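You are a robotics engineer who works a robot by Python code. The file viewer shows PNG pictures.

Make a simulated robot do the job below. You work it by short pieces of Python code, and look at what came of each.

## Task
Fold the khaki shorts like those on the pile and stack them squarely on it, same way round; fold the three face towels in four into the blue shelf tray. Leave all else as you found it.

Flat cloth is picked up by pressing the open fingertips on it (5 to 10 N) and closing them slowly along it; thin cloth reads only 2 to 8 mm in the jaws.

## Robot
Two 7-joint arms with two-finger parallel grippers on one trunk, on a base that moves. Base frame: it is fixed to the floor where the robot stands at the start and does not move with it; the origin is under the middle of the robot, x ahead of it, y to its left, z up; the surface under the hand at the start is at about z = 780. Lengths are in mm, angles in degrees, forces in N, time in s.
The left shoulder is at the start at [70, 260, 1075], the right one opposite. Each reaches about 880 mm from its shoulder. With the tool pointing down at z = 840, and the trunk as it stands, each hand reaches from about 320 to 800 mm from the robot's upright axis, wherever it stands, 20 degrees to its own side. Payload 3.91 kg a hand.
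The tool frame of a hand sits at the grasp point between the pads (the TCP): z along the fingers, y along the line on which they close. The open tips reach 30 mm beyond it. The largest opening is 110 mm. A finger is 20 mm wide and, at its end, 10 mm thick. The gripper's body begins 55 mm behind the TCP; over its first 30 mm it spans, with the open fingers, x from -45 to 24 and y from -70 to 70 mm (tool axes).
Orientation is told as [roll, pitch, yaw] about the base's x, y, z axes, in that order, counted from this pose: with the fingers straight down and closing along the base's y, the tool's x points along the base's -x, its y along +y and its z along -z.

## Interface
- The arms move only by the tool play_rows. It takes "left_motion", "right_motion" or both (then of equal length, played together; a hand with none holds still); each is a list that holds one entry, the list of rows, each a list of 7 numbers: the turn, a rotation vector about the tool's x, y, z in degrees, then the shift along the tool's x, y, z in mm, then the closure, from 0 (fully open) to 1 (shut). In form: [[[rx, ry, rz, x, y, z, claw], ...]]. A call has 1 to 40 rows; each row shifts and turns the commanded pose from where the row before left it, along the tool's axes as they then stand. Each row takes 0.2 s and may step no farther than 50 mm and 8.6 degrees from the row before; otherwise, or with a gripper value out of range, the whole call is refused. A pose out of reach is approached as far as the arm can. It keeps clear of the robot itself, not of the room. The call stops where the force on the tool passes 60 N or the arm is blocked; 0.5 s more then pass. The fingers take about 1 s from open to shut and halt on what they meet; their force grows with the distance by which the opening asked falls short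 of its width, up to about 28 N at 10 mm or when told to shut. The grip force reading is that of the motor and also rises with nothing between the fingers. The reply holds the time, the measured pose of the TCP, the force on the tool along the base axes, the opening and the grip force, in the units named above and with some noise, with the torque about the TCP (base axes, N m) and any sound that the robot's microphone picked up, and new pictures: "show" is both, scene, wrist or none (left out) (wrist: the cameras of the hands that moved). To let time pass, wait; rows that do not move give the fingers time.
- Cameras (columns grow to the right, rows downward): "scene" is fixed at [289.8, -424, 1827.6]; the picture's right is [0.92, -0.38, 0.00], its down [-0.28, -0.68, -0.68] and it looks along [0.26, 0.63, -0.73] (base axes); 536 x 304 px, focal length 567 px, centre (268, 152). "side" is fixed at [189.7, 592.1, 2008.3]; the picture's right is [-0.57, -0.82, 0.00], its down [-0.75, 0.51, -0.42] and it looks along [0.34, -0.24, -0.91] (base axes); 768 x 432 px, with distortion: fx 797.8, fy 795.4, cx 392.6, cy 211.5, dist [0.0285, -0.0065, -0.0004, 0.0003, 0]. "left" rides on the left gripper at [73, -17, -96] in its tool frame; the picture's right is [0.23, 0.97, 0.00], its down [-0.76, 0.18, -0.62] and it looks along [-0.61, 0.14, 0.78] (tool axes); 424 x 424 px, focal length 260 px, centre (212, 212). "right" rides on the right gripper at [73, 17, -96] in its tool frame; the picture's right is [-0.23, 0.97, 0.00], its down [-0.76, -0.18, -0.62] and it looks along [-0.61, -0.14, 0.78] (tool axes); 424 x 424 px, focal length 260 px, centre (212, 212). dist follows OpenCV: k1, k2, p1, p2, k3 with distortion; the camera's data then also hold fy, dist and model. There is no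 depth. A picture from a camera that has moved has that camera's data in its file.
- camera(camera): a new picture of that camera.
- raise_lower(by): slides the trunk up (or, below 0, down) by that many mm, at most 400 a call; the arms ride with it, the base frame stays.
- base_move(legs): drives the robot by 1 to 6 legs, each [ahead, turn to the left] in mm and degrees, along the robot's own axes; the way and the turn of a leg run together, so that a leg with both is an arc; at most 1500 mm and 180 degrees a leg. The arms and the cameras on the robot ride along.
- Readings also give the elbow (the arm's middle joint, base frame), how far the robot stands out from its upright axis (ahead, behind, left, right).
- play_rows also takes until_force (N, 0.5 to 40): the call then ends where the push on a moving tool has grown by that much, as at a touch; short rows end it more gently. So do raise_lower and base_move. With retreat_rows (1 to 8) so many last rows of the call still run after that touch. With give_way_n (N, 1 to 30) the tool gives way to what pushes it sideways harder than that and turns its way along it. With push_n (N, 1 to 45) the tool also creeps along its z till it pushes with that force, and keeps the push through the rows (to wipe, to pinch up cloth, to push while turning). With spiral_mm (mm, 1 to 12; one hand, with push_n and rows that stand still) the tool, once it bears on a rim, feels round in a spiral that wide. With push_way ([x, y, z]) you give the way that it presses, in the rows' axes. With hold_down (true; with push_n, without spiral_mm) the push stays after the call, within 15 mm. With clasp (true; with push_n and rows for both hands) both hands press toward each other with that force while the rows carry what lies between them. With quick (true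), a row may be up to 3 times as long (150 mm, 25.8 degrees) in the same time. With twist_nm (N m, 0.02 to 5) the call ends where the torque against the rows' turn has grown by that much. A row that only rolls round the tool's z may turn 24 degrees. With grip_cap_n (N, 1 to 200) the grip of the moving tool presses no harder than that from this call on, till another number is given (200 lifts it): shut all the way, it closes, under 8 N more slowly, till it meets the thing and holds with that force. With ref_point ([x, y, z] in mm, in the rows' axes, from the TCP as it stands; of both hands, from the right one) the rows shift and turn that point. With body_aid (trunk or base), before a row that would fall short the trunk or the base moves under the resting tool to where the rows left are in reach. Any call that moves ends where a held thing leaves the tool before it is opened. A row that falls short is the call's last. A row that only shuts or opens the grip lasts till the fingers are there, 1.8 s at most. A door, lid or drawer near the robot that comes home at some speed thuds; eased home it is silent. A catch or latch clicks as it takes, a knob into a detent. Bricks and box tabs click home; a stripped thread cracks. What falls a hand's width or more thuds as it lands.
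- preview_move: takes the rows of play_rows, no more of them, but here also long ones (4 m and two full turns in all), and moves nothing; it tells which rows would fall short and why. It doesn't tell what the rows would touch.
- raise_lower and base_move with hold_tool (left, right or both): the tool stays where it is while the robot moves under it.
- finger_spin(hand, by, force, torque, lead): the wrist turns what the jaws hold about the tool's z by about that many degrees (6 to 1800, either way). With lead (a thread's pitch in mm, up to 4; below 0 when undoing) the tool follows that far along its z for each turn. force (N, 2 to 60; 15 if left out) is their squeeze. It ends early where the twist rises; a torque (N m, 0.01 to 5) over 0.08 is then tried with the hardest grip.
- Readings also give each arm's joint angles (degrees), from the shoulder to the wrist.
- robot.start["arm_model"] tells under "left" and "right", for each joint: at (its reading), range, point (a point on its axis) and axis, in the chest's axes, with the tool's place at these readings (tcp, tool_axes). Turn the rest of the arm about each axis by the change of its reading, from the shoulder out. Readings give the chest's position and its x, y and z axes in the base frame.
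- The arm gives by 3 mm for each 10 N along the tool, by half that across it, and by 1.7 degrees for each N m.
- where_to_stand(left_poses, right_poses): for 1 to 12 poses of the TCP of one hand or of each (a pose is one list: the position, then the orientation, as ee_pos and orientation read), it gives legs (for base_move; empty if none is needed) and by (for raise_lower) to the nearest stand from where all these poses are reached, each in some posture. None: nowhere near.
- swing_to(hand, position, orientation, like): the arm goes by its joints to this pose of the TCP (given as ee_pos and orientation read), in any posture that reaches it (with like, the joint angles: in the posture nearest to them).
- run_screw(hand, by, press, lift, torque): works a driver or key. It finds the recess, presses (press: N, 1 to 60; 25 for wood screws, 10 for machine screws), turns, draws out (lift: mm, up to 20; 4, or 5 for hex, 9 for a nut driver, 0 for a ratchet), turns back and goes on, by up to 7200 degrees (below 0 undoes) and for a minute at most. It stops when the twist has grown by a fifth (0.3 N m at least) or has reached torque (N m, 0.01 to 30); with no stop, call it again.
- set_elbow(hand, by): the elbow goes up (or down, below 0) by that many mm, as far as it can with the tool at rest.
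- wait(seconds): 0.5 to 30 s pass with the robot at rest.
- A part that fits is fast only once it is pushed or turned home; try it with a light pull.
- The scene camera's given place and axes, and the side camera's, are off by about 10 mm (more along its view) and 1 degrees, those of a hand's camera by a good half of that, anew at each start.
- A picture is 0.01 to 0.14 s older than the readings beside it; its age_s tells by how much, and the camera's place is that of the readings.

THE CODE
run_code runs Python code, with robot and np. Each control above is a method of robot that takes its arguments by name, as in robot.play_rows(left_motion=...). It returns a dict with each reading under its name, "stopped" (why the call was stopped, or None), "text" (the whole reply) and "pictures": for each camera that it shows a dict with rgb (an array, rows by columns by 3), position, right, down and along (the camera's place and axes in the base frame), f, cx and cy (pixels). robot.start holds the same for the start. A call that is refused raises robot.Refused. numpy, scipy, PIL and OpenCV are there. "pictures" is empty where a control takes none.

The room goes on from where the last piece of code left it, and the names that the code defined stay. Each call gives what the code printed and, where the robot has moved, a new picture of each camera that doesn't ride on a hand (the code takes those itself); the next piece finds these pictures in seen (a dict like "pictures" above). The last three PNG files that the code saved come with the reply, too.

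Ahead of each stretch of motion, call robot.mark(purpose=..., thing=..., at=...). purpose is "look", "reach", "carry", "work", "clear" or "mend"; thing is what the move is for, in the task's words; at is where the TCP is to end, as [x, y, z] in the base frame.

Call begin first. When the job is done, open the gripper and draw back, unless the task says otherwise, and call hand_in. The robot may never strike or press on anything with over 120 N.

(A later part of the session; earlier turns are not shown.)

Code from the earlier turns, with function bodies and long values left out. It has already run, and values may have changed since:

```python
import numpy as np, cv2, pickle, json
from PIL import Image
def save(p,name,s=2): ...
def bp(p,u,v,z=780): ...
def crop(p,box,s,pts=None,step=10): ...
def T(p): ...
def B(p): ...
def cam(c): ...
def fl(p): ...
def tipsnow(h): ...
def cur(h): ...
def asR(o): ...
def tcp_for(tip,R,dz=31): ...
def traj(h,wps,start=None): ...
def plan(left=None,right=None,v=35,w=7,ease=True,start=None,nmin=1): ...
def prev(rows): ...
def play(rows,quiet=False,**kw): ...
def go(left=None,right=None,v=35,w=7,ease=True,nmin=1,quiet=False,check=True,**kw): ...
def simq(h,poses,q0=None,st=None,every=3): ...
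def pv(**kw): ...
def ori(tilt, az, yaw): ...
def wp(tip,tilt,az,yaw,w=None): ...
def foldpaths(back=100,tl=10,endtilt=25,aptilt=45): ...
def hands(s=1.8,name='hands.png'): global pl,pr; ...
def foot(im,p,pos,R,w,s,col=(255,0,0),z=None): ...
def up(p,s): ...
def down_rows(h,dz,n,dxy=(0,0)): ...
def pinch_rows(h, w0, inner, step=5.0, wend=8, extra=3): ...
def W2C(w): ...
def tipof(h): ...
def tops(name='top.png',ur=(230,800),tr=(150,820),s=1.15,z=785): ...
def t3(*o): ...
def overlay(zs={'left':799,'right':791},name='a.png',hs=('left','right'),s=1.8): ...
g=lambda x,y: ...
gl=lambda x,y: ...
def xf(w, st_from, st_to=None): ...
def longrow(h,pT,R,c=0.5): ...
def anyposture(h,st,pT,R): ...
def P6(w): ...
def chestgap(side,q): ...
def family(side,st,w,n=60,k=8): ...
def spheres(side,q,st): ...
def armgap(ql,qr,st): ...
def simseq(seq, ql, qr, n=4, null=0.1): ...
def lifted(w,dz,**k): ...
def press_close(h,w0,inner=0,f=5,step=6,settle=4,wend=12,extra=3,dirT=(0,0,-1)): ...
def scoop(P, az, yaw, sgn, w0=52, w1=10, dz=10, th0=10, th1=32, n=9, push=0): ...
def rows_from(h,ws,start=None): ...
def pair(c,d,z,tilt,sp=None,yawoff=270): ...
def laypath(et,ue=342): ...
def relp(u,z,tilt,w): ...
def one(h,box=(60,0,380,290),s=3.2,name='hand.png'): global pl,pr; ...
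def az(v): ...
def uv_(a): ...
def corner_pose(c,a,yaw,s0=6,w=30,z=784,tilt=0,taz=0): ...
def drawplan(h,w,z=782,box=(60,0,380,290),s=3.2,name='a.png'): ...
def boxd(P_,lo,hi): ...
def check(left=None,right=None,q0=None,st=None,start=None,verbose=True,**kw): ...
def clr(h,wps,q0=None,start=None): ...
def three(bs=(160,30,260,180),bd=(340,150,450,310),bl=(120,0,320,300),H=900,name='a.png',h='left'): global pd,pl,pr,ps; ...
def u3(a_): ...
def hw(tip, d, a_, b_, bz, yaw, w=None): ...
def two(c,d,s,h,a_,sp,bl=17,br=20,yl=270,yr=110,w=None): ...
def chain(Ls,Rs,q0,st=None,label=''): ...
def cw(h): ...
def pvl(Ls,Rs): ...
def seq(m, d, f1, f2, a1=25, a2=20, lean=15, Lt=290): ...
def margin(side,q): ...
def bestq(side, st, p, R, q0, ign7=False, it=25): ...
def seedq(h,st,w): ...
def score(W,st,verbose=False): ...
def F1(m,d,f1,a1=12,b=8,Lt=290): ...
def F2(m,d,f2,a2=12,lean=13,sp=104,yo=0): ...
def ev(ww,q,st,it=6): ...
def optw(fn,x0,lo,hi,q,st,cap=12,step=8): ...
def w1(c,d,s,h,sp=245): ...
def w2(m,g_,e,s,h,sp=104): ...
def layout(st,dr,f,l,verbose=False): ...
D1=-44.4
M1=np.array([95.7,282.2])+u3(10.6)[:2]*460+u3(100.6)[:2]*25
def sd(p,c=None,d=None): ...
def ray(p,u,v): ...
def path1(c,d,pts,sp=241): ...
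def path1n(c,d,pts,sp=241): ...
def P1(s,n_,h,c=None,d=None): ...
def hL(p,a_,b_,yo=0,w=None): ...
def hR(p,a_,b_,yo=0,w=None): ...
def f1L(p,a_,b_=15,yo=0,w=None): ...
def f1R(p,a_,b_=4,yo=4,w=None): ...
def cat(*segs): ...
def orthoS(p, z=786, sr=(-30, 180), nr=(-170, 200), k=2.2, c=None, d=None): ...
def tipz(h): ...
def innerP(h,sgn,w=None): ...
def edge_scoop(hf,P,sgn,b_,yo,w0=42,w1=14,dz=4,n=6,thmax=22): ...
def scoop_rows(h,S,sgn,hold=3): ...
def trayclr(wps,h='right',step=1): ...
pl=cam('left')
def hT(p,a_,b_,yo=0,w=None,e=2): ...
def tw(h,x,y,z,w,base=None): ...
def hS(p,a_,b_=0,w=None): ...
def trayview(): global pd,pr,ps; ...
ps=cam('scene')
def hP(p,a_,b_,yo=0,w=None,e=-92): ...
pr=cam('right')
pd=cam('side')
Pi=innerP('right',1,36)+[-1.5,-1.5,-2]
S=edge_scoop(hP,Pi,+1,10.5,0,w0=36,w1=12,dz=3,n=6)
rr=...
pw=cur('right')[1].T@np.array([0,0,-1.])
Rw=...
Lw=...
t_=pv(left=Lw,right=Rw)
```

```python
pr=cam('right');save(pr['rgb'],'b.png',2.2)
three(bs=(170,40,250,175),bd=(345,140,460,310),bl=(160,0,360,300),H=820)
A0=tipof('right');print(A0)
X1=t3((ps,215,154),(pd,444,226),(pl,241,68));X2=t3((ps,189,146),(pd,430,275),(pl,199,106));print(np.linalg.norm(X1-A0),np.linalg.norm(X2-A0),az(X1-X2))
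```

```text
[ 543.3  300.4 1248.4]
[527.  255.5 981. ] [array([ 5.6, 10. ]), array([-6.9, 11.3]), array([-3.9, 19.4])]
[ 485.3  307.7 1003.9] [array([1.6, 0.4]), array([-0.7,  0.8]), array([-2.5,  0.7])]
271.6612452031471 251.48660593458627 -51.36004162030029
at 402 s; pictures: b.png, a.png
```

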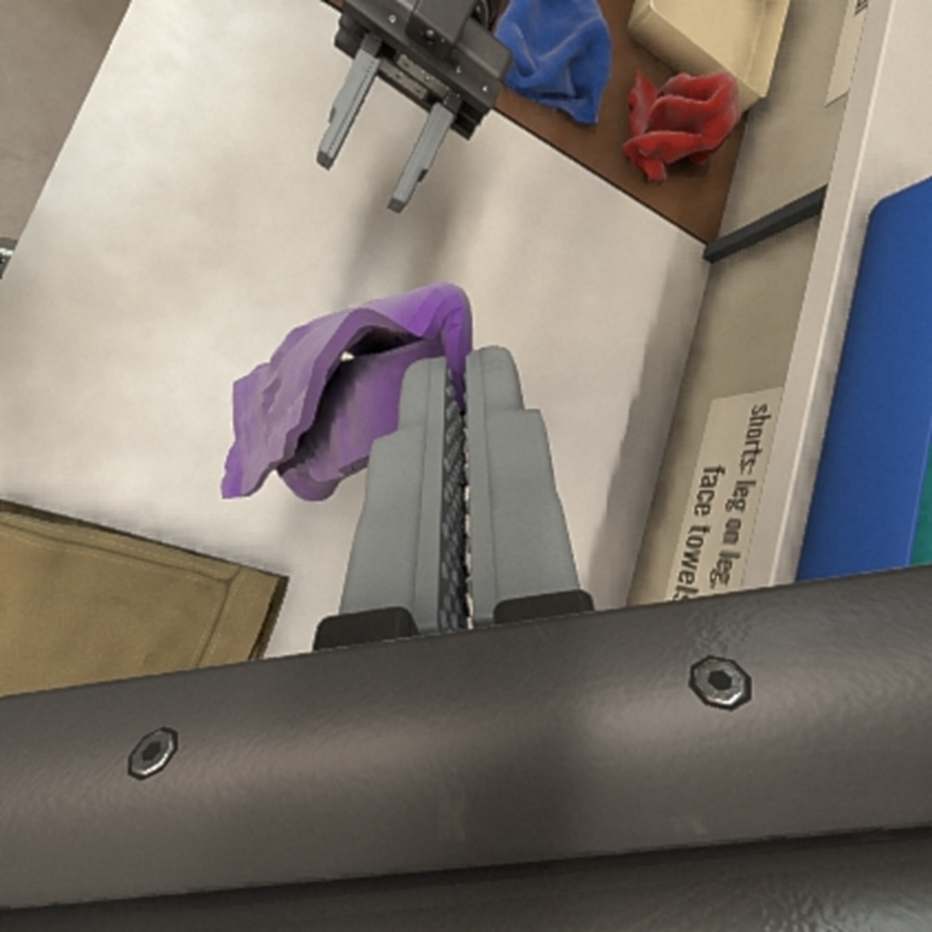

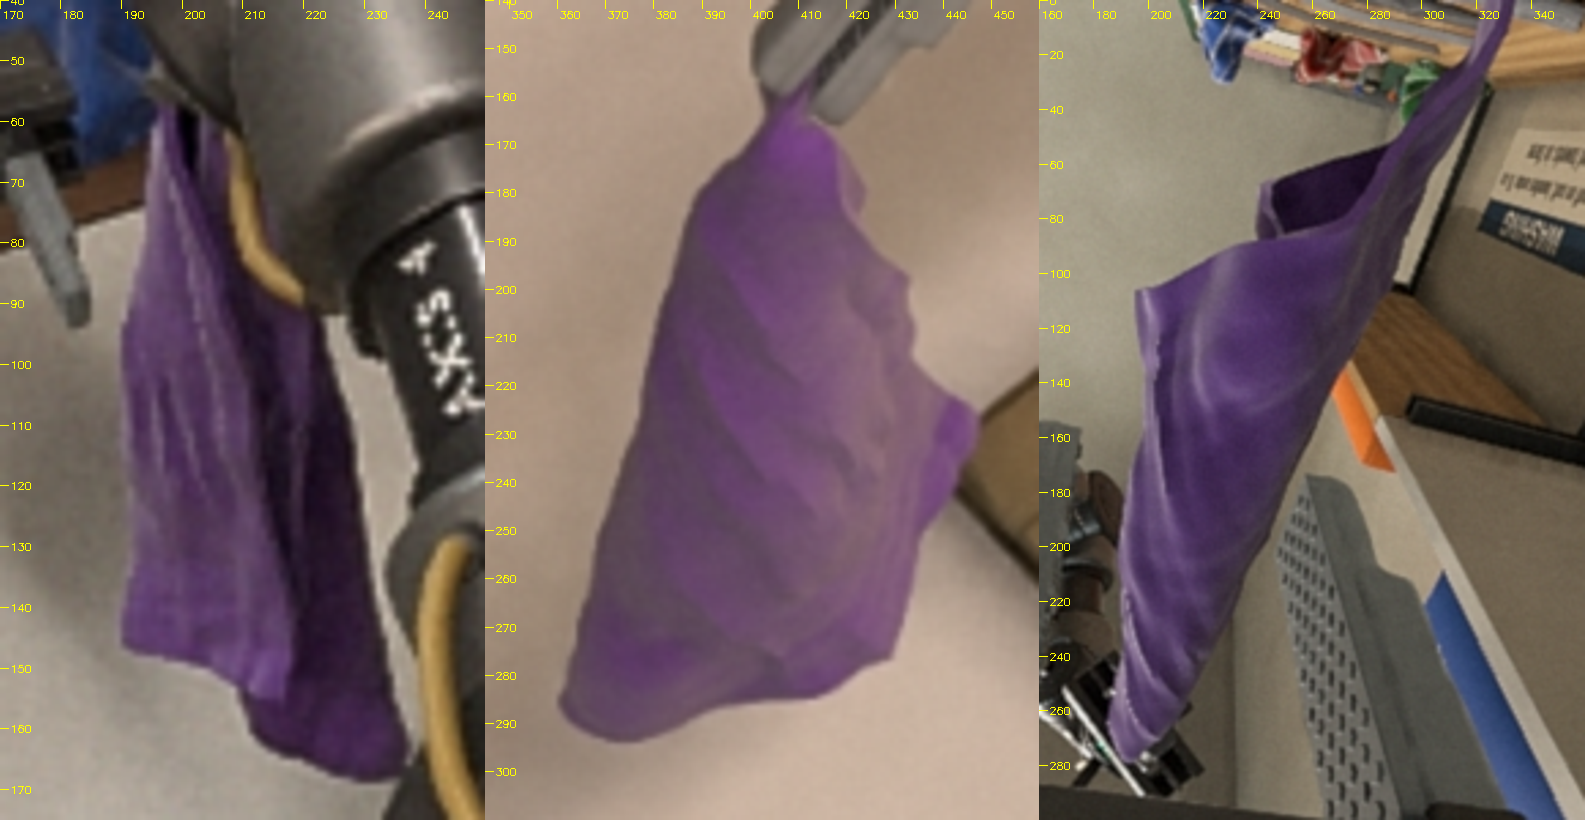

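```python
Bc=t3((ps,216,154),(pd,447,226),(pr,108,225));Bc=t3((ps,216,154),(pd,447,226))
X2=t3((ps,190,146),(pd,429,276),(pl,198,106),(pr,107,174))
for s_ in((210,158),(222,166),(236,166)): t3((ps,*s_),(pl,241,68))
for s_ in((210,158),(222,166),(232,168)): t3((ps,*s_),(pr,141,226))
t3((pd,363,289),(pl,275,75));t3((pd,363,289),(pl,322,20))
print(np.linalg.norm(Bc-A0),az(Bc-X2),az(Bc-A0))
Image.fromarray(crop(pr,(90,115,230,240),7)).save('a.png')
```

```text
[ 513.4  250.9 1025.8] [array([-1.8, -1.2]), array([1. , 3.8]), array([4.1, 5.5])]
[ 517.2  247.9 1024.4] [array([ 0.7, -0.4]), array([0.7, 0.9])]
[ 485.1  313.2 1002.8] [array([-0.5, -0.9]), array([-2.8,  2.7]), array([-1.9,  0.7]), array([-0.2,  5.5])]
[522.3 301.  957. ] [array([ 0., -0.]), array([-0.1, -0.1])]
[529.1 264.1 961. ] [array([-1.7,  1.4]), array([3. , 2.6])]
[540.9 241.5 967. ] [array([-6. ,  4.9]), array([9.5, 8.7])]
[531.6 272.5 987.7] [array([ 9.1, -2.5]), array([-11.6,  -6.8])]
[545.9 271.5 952.5] [array([ 4.3, -1.1]), array([-5. , -3.1])]
[557.2 269.5 938.8] [array([-0.2,  0.1]), array([0.3, 0.2])]
[543.7 378.  950.5] [array([-0.2, -0.2]), array([-0.5, -0.3])]
[560.4 371.2 908.5] [array([-2.8, -2.2]), array([-6.1, -3.8])]
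231.55936333785772 -63.80779712377299 -116.42479812002952
at 402 s; pictures: a.png
```

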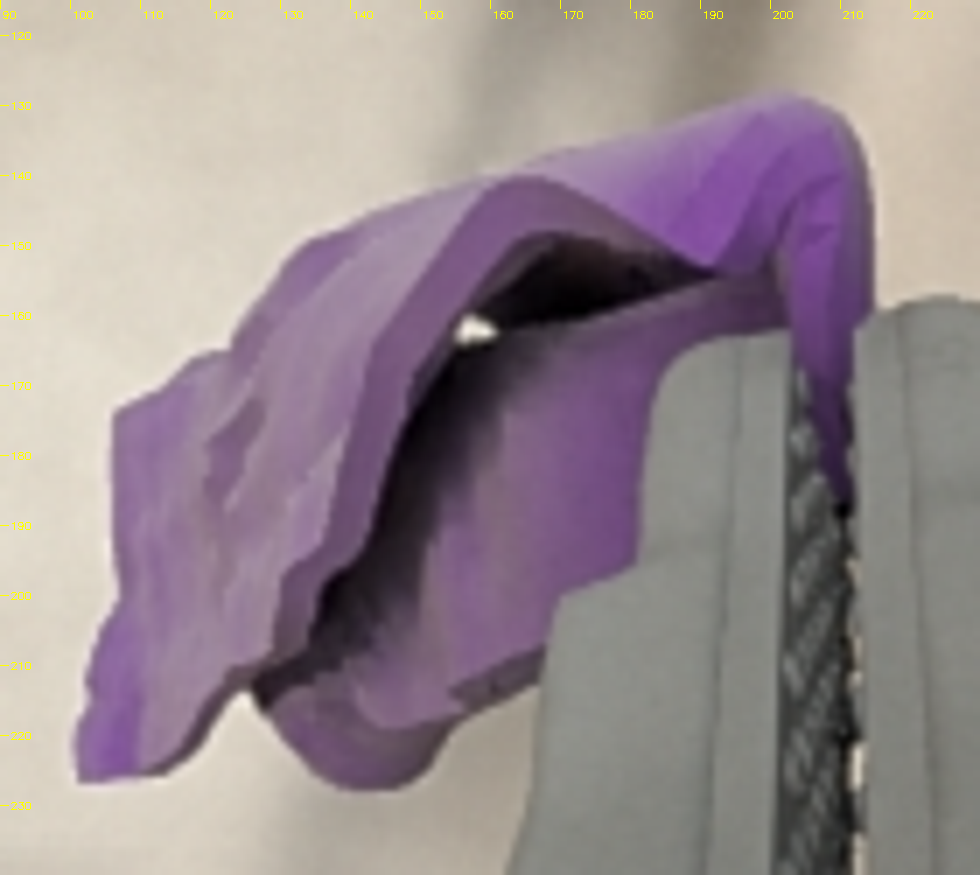

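```python
Rw=[wp([533,300,1247],33,55,250),wp([526,300,1243],23,15,190),wp([520,300,1240],18,-30,130)]
aB=-66;Bp=np.array([548,351,1017.])
Lw=[wp([508,468,1005],86,-86,-86,40),wp([508,445,1012],88,-75,-75,37),wp(Bp-uv_(aB)*68+[0,0,3],90,aB,aB,34)]
qq=check(left=Lw,right=Rw);t_=pv(left=Lw,right=Rw);print(t_);assert 'every row' in t_
robot.mark(purpose='reach',thing='second corner of the purple face towel',at=fl(B(Bp)))
go(left=Lw,right=Rw,v=15,w=7)
robot.wait(seconds=2)
three(bs=(150,30,270,180),bd=(330,140,470,330),bl=(100,0,340,300),H=740)
```

```text
n 29 err 0.0 armgap 229.0 @ 28 shelf L/R [182. 185.] table [134. 360.] 
 qL [ 72.  57. -92. 133.   5.   1.  71.] qR [ 164.   -5. -118.   89.  -78.   60.   47.]
every row is in reach
t=410.5 stop=None
 left: T[ 508.   441.7 1020.6] o[-100.9  -89.8   34.7] F[-0.9  1.  -0.2] w=35.8 g=0.0 q=[  81.   56. -105.  133.   13.    1.   71.] el=[ 294.  887. 1081.]
 right: T[ 512.3  305.1 1269.3] o[ -6.3  17.2 129.1] F[0.8 0.  0. ] w=3.1 g=27.9 q=[ 166.   -5. -120.   90.  -74.   61.   49.] el=[ 306.  120. 1485.]
 base T[ 95.7 282.2] h=10.6 chest z=1125.7
 EXTRA: left joints allow a turn about the tool's z of: [240.0, -100.0] | right joints allow a turn about the tool's z of: [120.0, -220.0]
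at 413 s; pictures: scene, side, a.png
```

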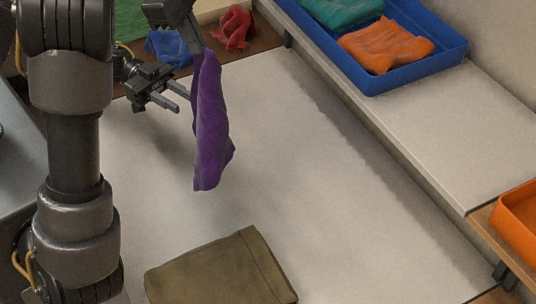

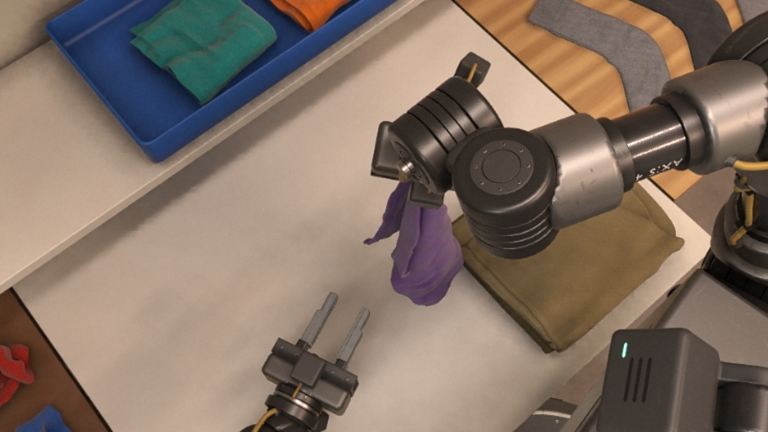

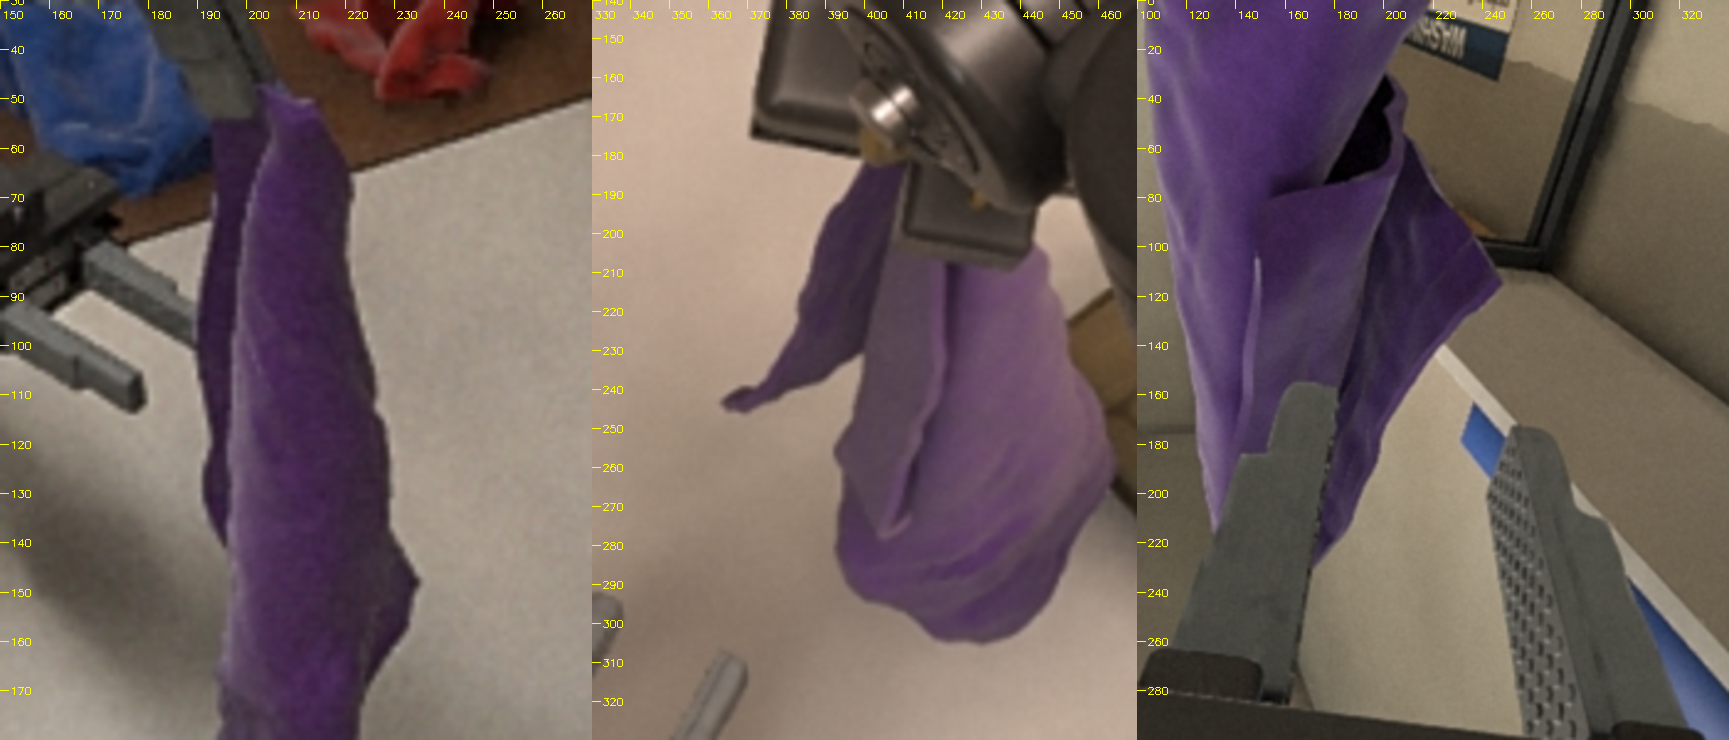

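```python
three(bs=(180,60,250,180),bd=(350,180,430,280),bl=(170,30,280,240),H=760)
A0=tipof('right')
Bc=t3((pd,364,244),(pl,248,115))
for l_ in((209,56),(216,68),(225,82)): t3((pd,399,229),(pl,*l_))
for l_ in((225,139),(210,162),(232,130)): t3((pd,379,231),(pl,*l_))
print(A0,np.linalg.norm(Bc-A0),az(Bc-A0))
```

```text
[ 577.2  347.  1007.1] [array([-0.6, -0.1]), array([-1. , -0.5])]
[567.3 287.4 982.6] [array([2.3, 1.1]), array([3.8, 1.8])]
[569.5 291.  989. ] [array([-0.6, -0.3]), array([-1. , -0.5])]
[572.2 295.9 996.4] [array([-4.6, -1.7]), array([-7. , -3.2])]
[ 571.6  327.9 1036.2] [array([-2.6, -0.7]), array([-3.7, -1.7])]
[ 562.3  332.2 1058.2] [array([-1.1, -0.3]), array([-1.4, -0.6])]
[ 575.5  326.5 1027.6] [array([-3.5, -1. ]), array([-5.1, -2.3])]
[ 520.7  300.2 1239.9] 244.0519193682098 39.629174064682836
at 413 s; pictures: a.png
```

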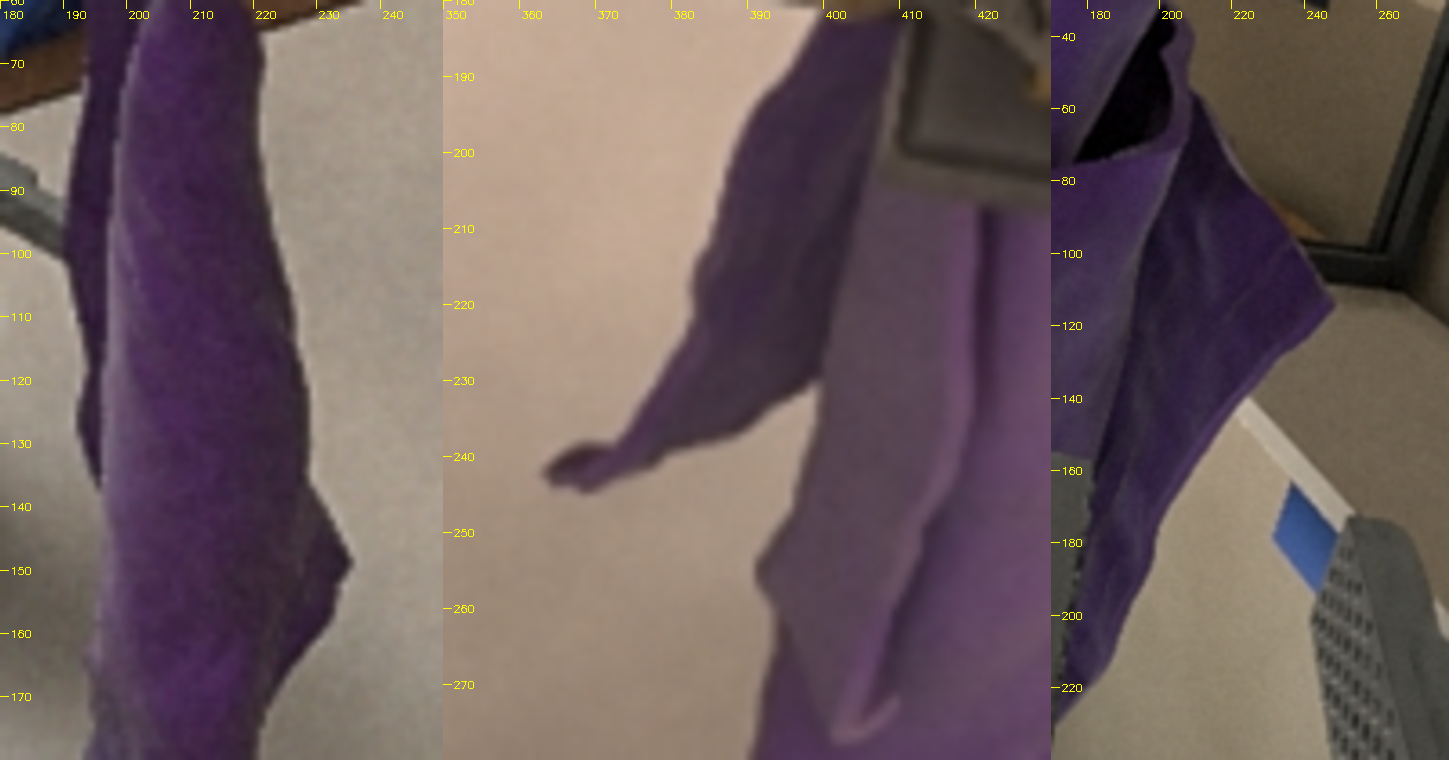

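```python
aB=-98
tipB=np.array([571.5,318,1013.])
Gb=wp(tipB,90,aB,aB,33)
Lw=[wp([562,402,1016],90,-86,-86,35),wp(tipB-uv_(aB)*50,90,aB,aB,34),Gb]
qq=check(left=Lw);t_=pv(left=Lw);assert 'every row' in t_
robot.mark(purpose='reach',thing='second corner of the purple face towel',at=fl(B(Gb[0])))
go(left=Lw,v=17,w=5)
three(bs=(170,60,260,180),bd=(310,180,430,300),bl=(130,60,310,260),H=620)
```

```text
n 9 err 0.0 armgap 205.0 @ 8 shelf L/R [121. 204.] table [134. 396.] 
 qL [ 82.  31. -99.  98.   4.  41.  79.] qR [ 166.   -5. -120.   90.  -74.   61.   49.]
t=416.2 stop=None
 left: T[ 575.7  348.4 1012.4] o[  69.4  -89.9 -167.2] F[-0.6  0.9 -0.1] w=32.8 g=0.1 q=[  84.   31. -103.   99.    9.   40.   80.] el=[ 421.  778. 1086.]
 right: T[ 512.   305.  1269.4] o[ -6.3  17.2 129.2] F[0.9 0.2 0.1] w=3.1 g=28.9 q=[ 166.   -5. -120.   90.  -74.   61.   49.] el=[ 306.  120. 1485.]
 base T[ 95.7 282.2] h=10.6 chest z=1125.6
 EXTRA: left joints allow a turn about the tool's z of: [270.0, -100.0]
at 417 s; pictures: scene, side, a.png
```

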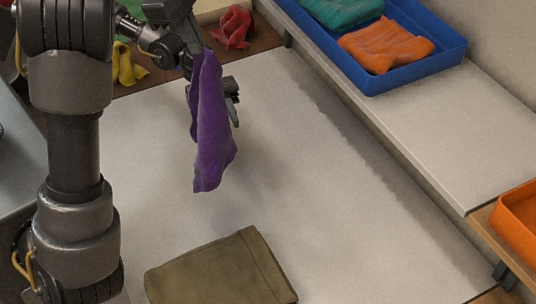

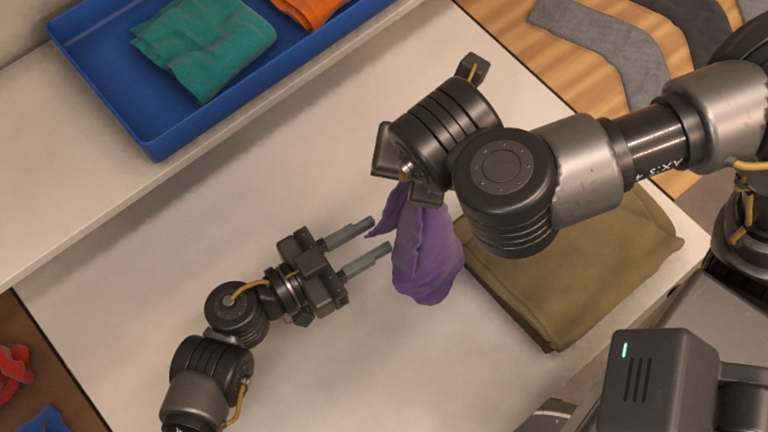

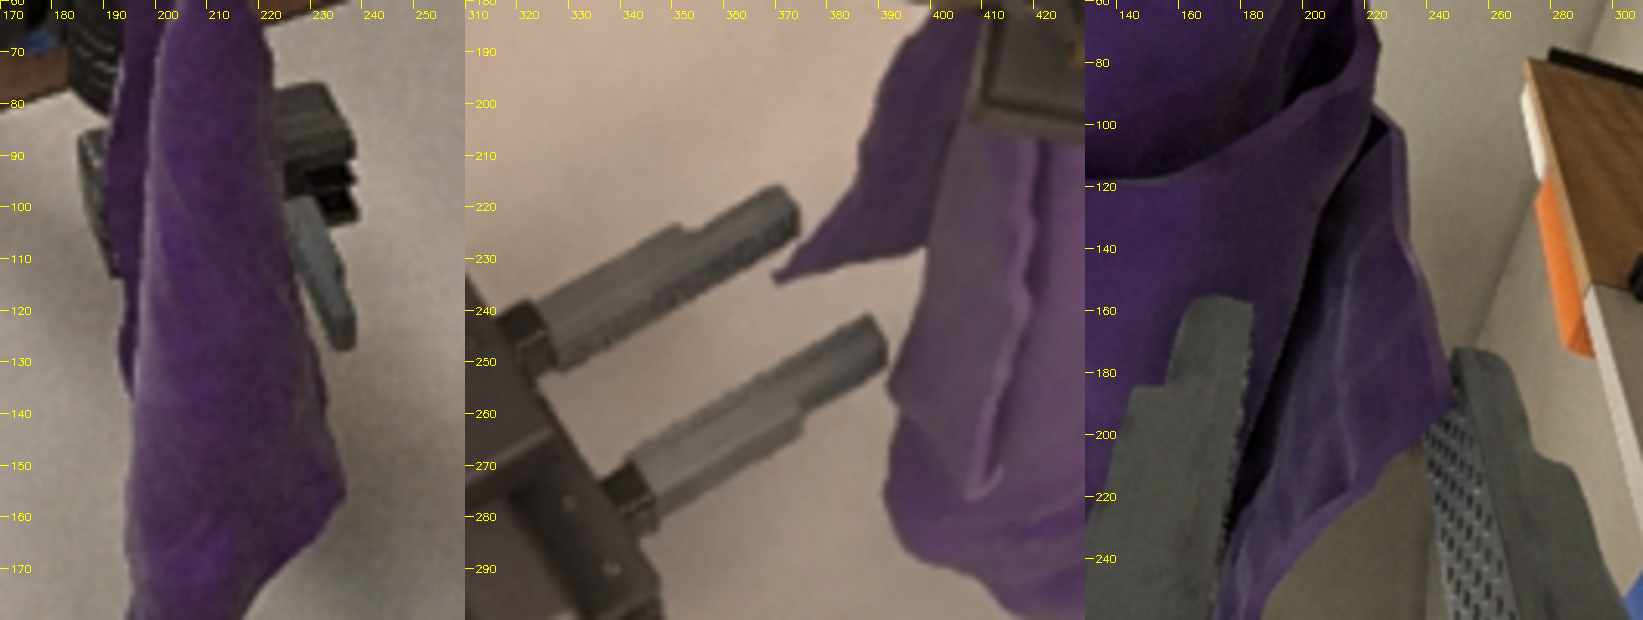

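```python
p0,R0=cur('left');Bc=t3((pd,369.5,234),(pl,247,190));print((R0.T@(Bc-p0)).round(1))
b0=cur('left')
r=go(left=[tw('left',-2,6,5,32,b0),tw('left',-4,7,12,26,b0),tw('left',-4,6,13.5,0,b0)],v=7,quiet=True)
r=play({'left':[[0,0,0,0,0,0,1.0]]*2})
three(bs=(170,60,260,180),bd=(310,180,430,300),bl=(130,60,310,260),H=620)
print(np.linalg.norm(tipof('left')-tipof('right')))
```

```text
[ 586.8  331.5 1004.9] [array([-1.7, -1.2]), array([-4.7, -3.4])]
[ 7.5 13.2 15.2]
t=420.4 stop=None
 left: T[ 579.9  334.6 1017. ] o[139.6 -89.9 122.5] F[-0.5  1.1 -0.2] w=3.4 g=22.9 q=[  84.   29. -102.   98.    9.   39.   81.] el=[ 429.  769. 1086.]
 right: T[ 512.   304.9 1269.4] o[ -6.3  17.2 129.2] F[0.7 0.1 0.2] w=3.1 g=28.3 q=[ 166.   -5. -120.   90.  -74.   61.   49.] el=[ 306.  120. 1485.]
 base T[ 95.7 282.2] h=10.6 chest z=1125.6
 EXTRA: left joints allow a turn about the tool's z of: [270.0, -100.0]
229.7066937421923
at 421 s; pictures: scene, side, a.png
```

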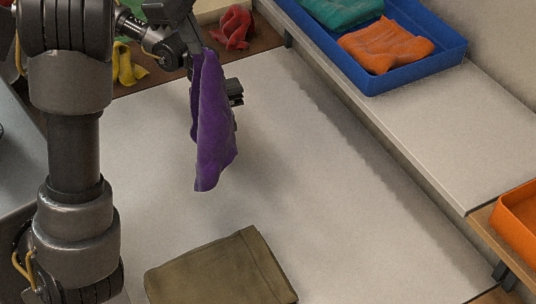

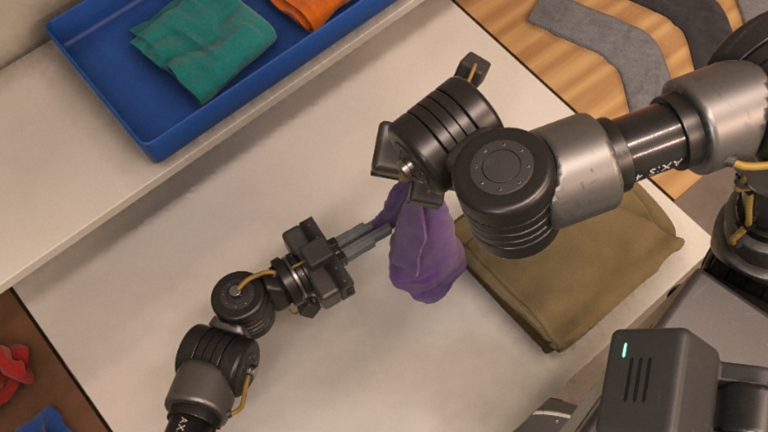

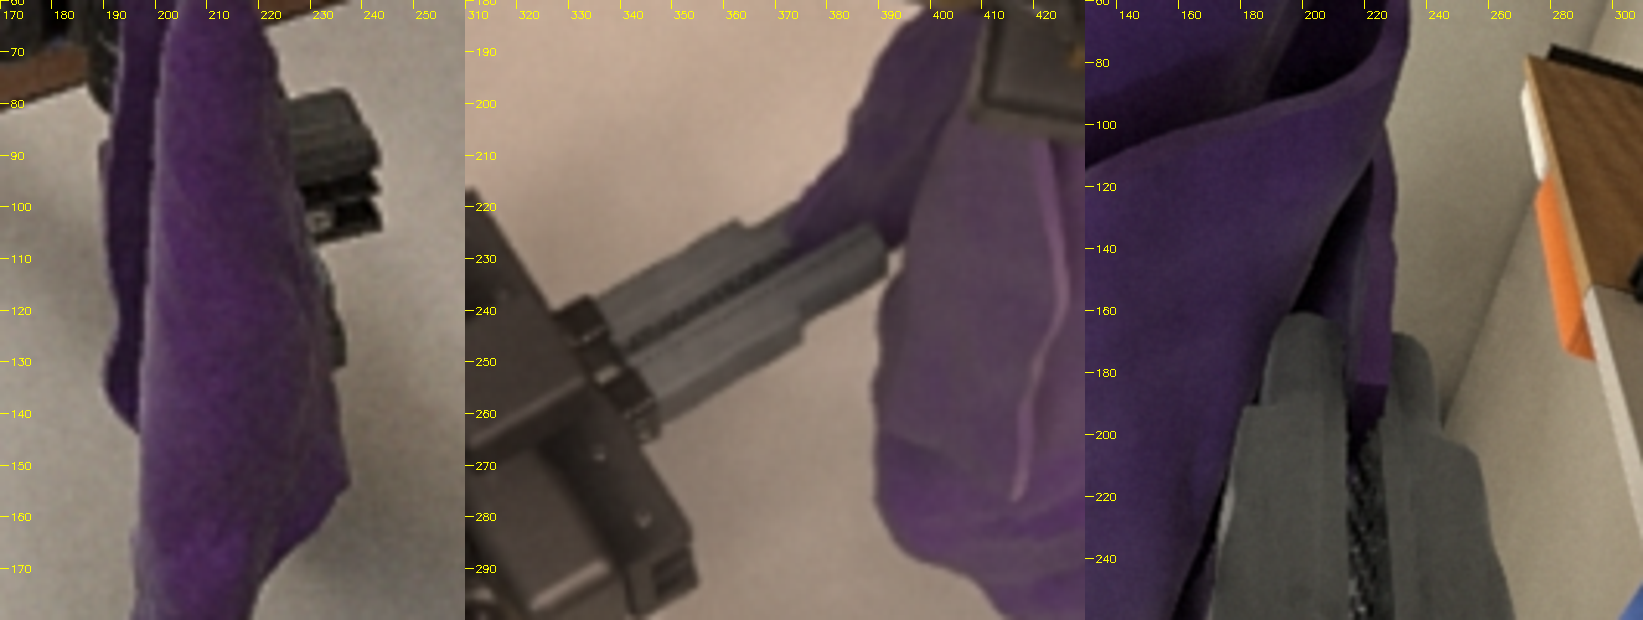

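```python
C1=M1-u3(D1)[:2]*72+u3(D1+90)[:2]*8
YO=180
SLp=f1L(P1(0,117,322),0);SRp=f1R(P1(0,-117,322),6,10,YO)
Lw=[wp([575,385,1072],62,-110,-110),wp([575,470,1098],34,-124,-124),SLp]
Rw=[wp([492,312,1218],16,-10,170),wp([445,342,1150],13,10,215),SRp]
qq=check(left=Lw,right=Rw);t_=pv(left=Lw,right=Rw);print(t_);assert 'every row' in t_
rows,poses=plan(Lw,Rw)
print([round(np.linalg.norm((a_+Ra_[:,2]*30)-(b_+Rb_[:,2]*30))) for a_,Ra_,b_,Rb_ in zip(*poses['left'],*poses['right'])])
```

```text
n 20 err 0.0 armgap 119.0 @ 17 shelf L/R [ 43. 202.] table [138. 315.] 
 qL [ 143.   10. -142.   85.  -47.   69.   20.] qR [148.   0. -93. 119. -60.  38. -17.]
every row is in reach
[231, 227, 218, 208, 199, 192, 186, 184, 181, 179, 178, 179, 182, 187, 195, 203, 212, 223, 231, 234]
at 421 s; pictures: scene, side
```

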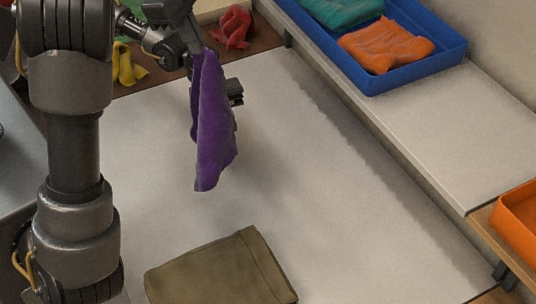

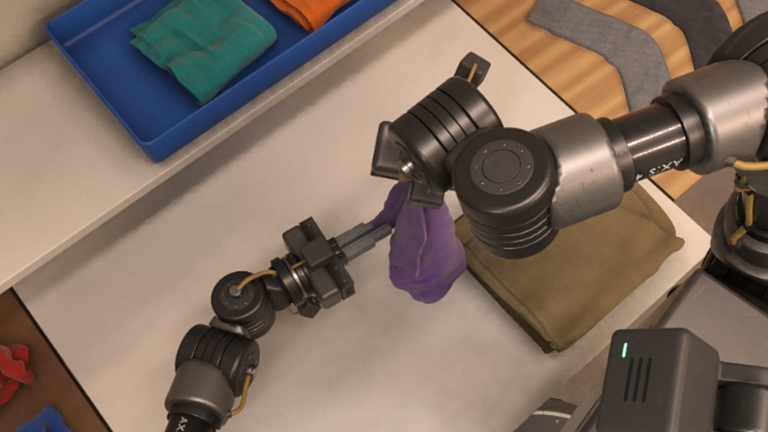

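```python
robot.mark(purpose='work',thing='purple face towel: spread it between both hands',at=fl(B(SLp[0])))
go(left=Lw,right=Rw,v=24,w=7)
hands()
pd=cam('side');Image.fromarray(crop(pd,(220,250,470,410),4.5,step=20)).save('a.png')
```

```text
t=424.8 stop=None
 left: T[ 584.2  537.1 1132.7] o[   0.1  -14.9 -134.4] F[-0.8  0.4 -0.4] w=3.2 g=21.9 q=[ 144.   10. -144.   87.  -41.   69.   24.] el=[ 348.  641. 1416.]
 right: T[ 409.3  362.9 1132.9] o[   8.8    7.3 -113.5] F[ 0.5 -0.8  0.5] w=3.0 g=28.0 q=[152.   0. -97. 119. -54.  39. -16.] el=[ 388.  102. 1457.]
 base T[ 95.7 282.2] h=10.6 chest z=1125.7
 EXTRA: left joints allow a turn about the tool's z of: [200.0, -170.0] | right joints allow a turn about the tool's z of: [190.0, -160.0]
at 426 s; pictures: scene, side, hands.png, a.png
```

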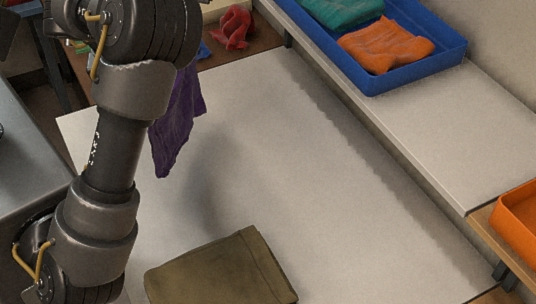

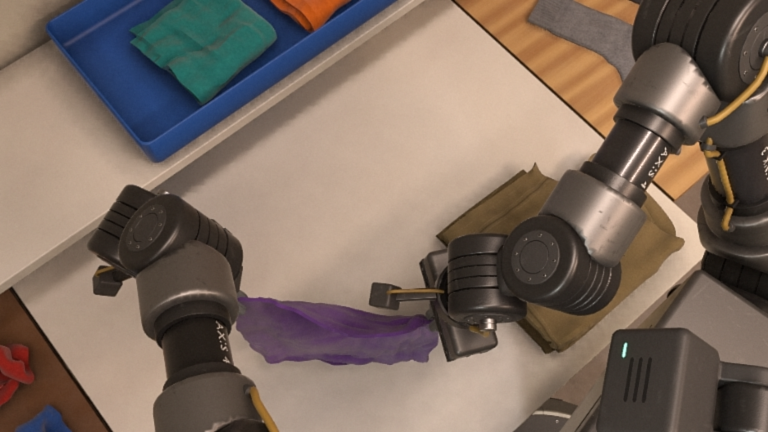

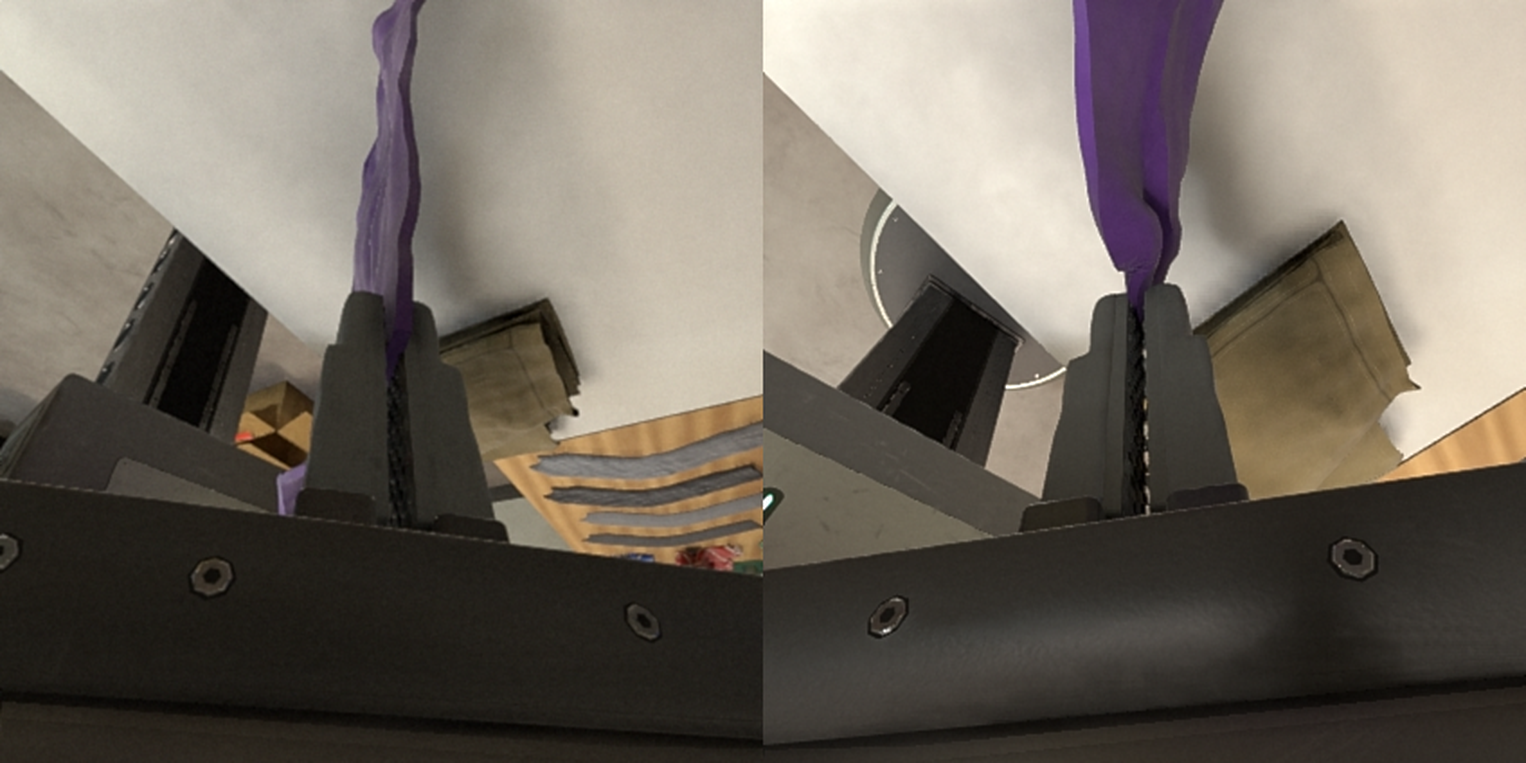

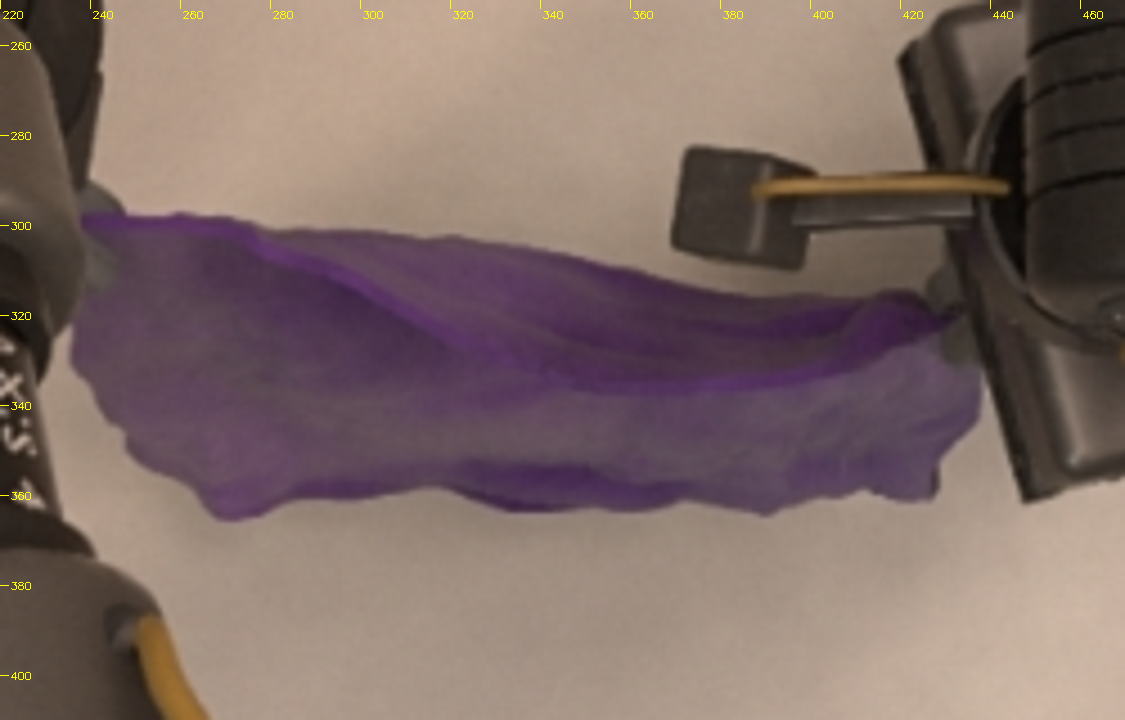

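```python
ps,pd=cam('scene'),cam('side')
A_=crop(ps,(135,50,225,190),5.5);B_=crop(pd,(220,270,460,390),5,step=20)
B_=np.vstack([B_,np.zeros((A_.shape[0]-B_.shape[0],B_.shape[1],3),np.uint8)]);Image.fromarray(np.hstack([A_,B_])).save('a.png')
```

```text
at 428 s; pictures: a.png
```

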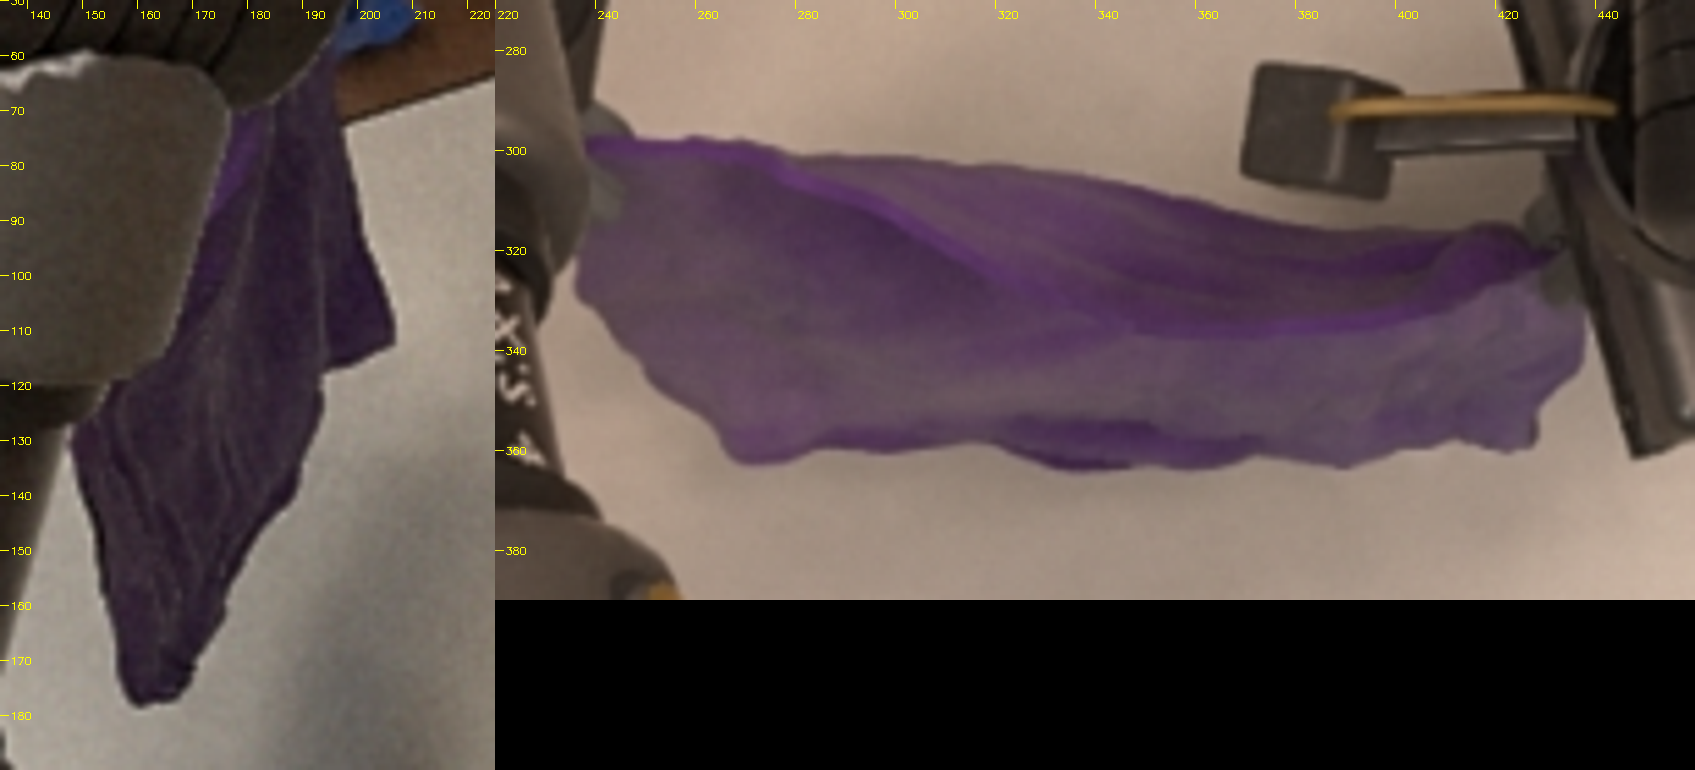

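```python
Dn=t3((pd,426,360),(ps,160,178));print(sd(Dn))
X_=t3((pd,268,362),(ps,190,112));print(sd(X_))
for z in(850,860,870,880): print(z,sd(T(bp(ps,207,112,z))),sd(T(bp(ps,194,118,z))),sd(T(bp(ps,168,176,z))))
```

```text
[422.8 363.1 879.1] [array([-0.6, -0.8]), array([-0.6,  0.3])]
[   5.8 -112.5]
[568.1 539.2 870.3] [array([0.1, 0.1]), array([ 0., -0.])]
[-13.6 115. ]
850 [ 17.7 147.4] [ -5.6 117. ] [  8.2 -79. ]
860 [ 22.1 137.7] [ -1.  107.6] [ 12.7 -86.5]
870 [ 26.4 127.9] [ 3.6 98.1] [ 17.2 -94. ]
880 [ 30.8 118.1] [ 8.2 88.6] [  21.6 -101.5]
at 428 s; pictures: none, as the robot has not moved
```

```python
pts=[(-22,262,0,6),(-14,232,2,5),(36,217,8,3),(82,180,14,1),(150,108,21,-2)]
Lw=[f1L(P1(s,119,h),aL,bl) for (s,h,aL,aR),bl in zip(pts,(15,15,14,12,10))]
Rw=[f1R(P1(s,-120,h),aR,br,YO) for (s,h,aL,aR),br in zip(pts,(10,10,10,9,7))]
qq=check(left=Lw,right=Rw);t_=pv(left=Lw,right=Rw);print(t_);assert 'every row' in t_
robot.mark(purpose='work',thing='purple face towel: lay its lower half on the table',at=fl(B(Lw[-1][0])))
go(left=Lw,right=Rw,v=18,w=6)
hands()
pd=cam('side');Image.fromarray(crop(pd,(220,220,470,400),4.5,step=20)).save('a.png')
```

```text
n 12 err 0.0 armgap 119.0 @ 0 shelf L/R [ 32. 152.] table [ 95. 105.] 
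 qL [ 107.   14. -117.   83.  -45.   23.   21.] qR [ 117.   17. -114.  130.  -58.    5.  -35.]
every row is in reach
t=432.6 stop=None
 left: T[683.7 438.7 916.2] o[  21.3   -9.2 -138.1] F[-0.9  1.  -0.2] w=3.1 g=22.3 q=[ 110.   13. -122.   85.  -40.   24.   24.] el=[ 460.  675. 1238.]
 right: T[519.1 253.2 918.7] o[   0.8    7.6 -114.6] F[ 0.6 -0.6  0.9] w=3.0 g=28.2 q=[ 122.   15. -121.  130.  -50.    4.  -34.] el=[ 545.   30. 1311.]
 base T[ 95.7 282.2] h=10.6 chest z=1126.9
 EXTRA: left joints allow a turn about the tool's z of: [210.0, -170.0] | right joints allow a turn about the tool's z of: [200.0, -130.0]
at 433 s; pictures: scene, side, hands.png, a.png
```

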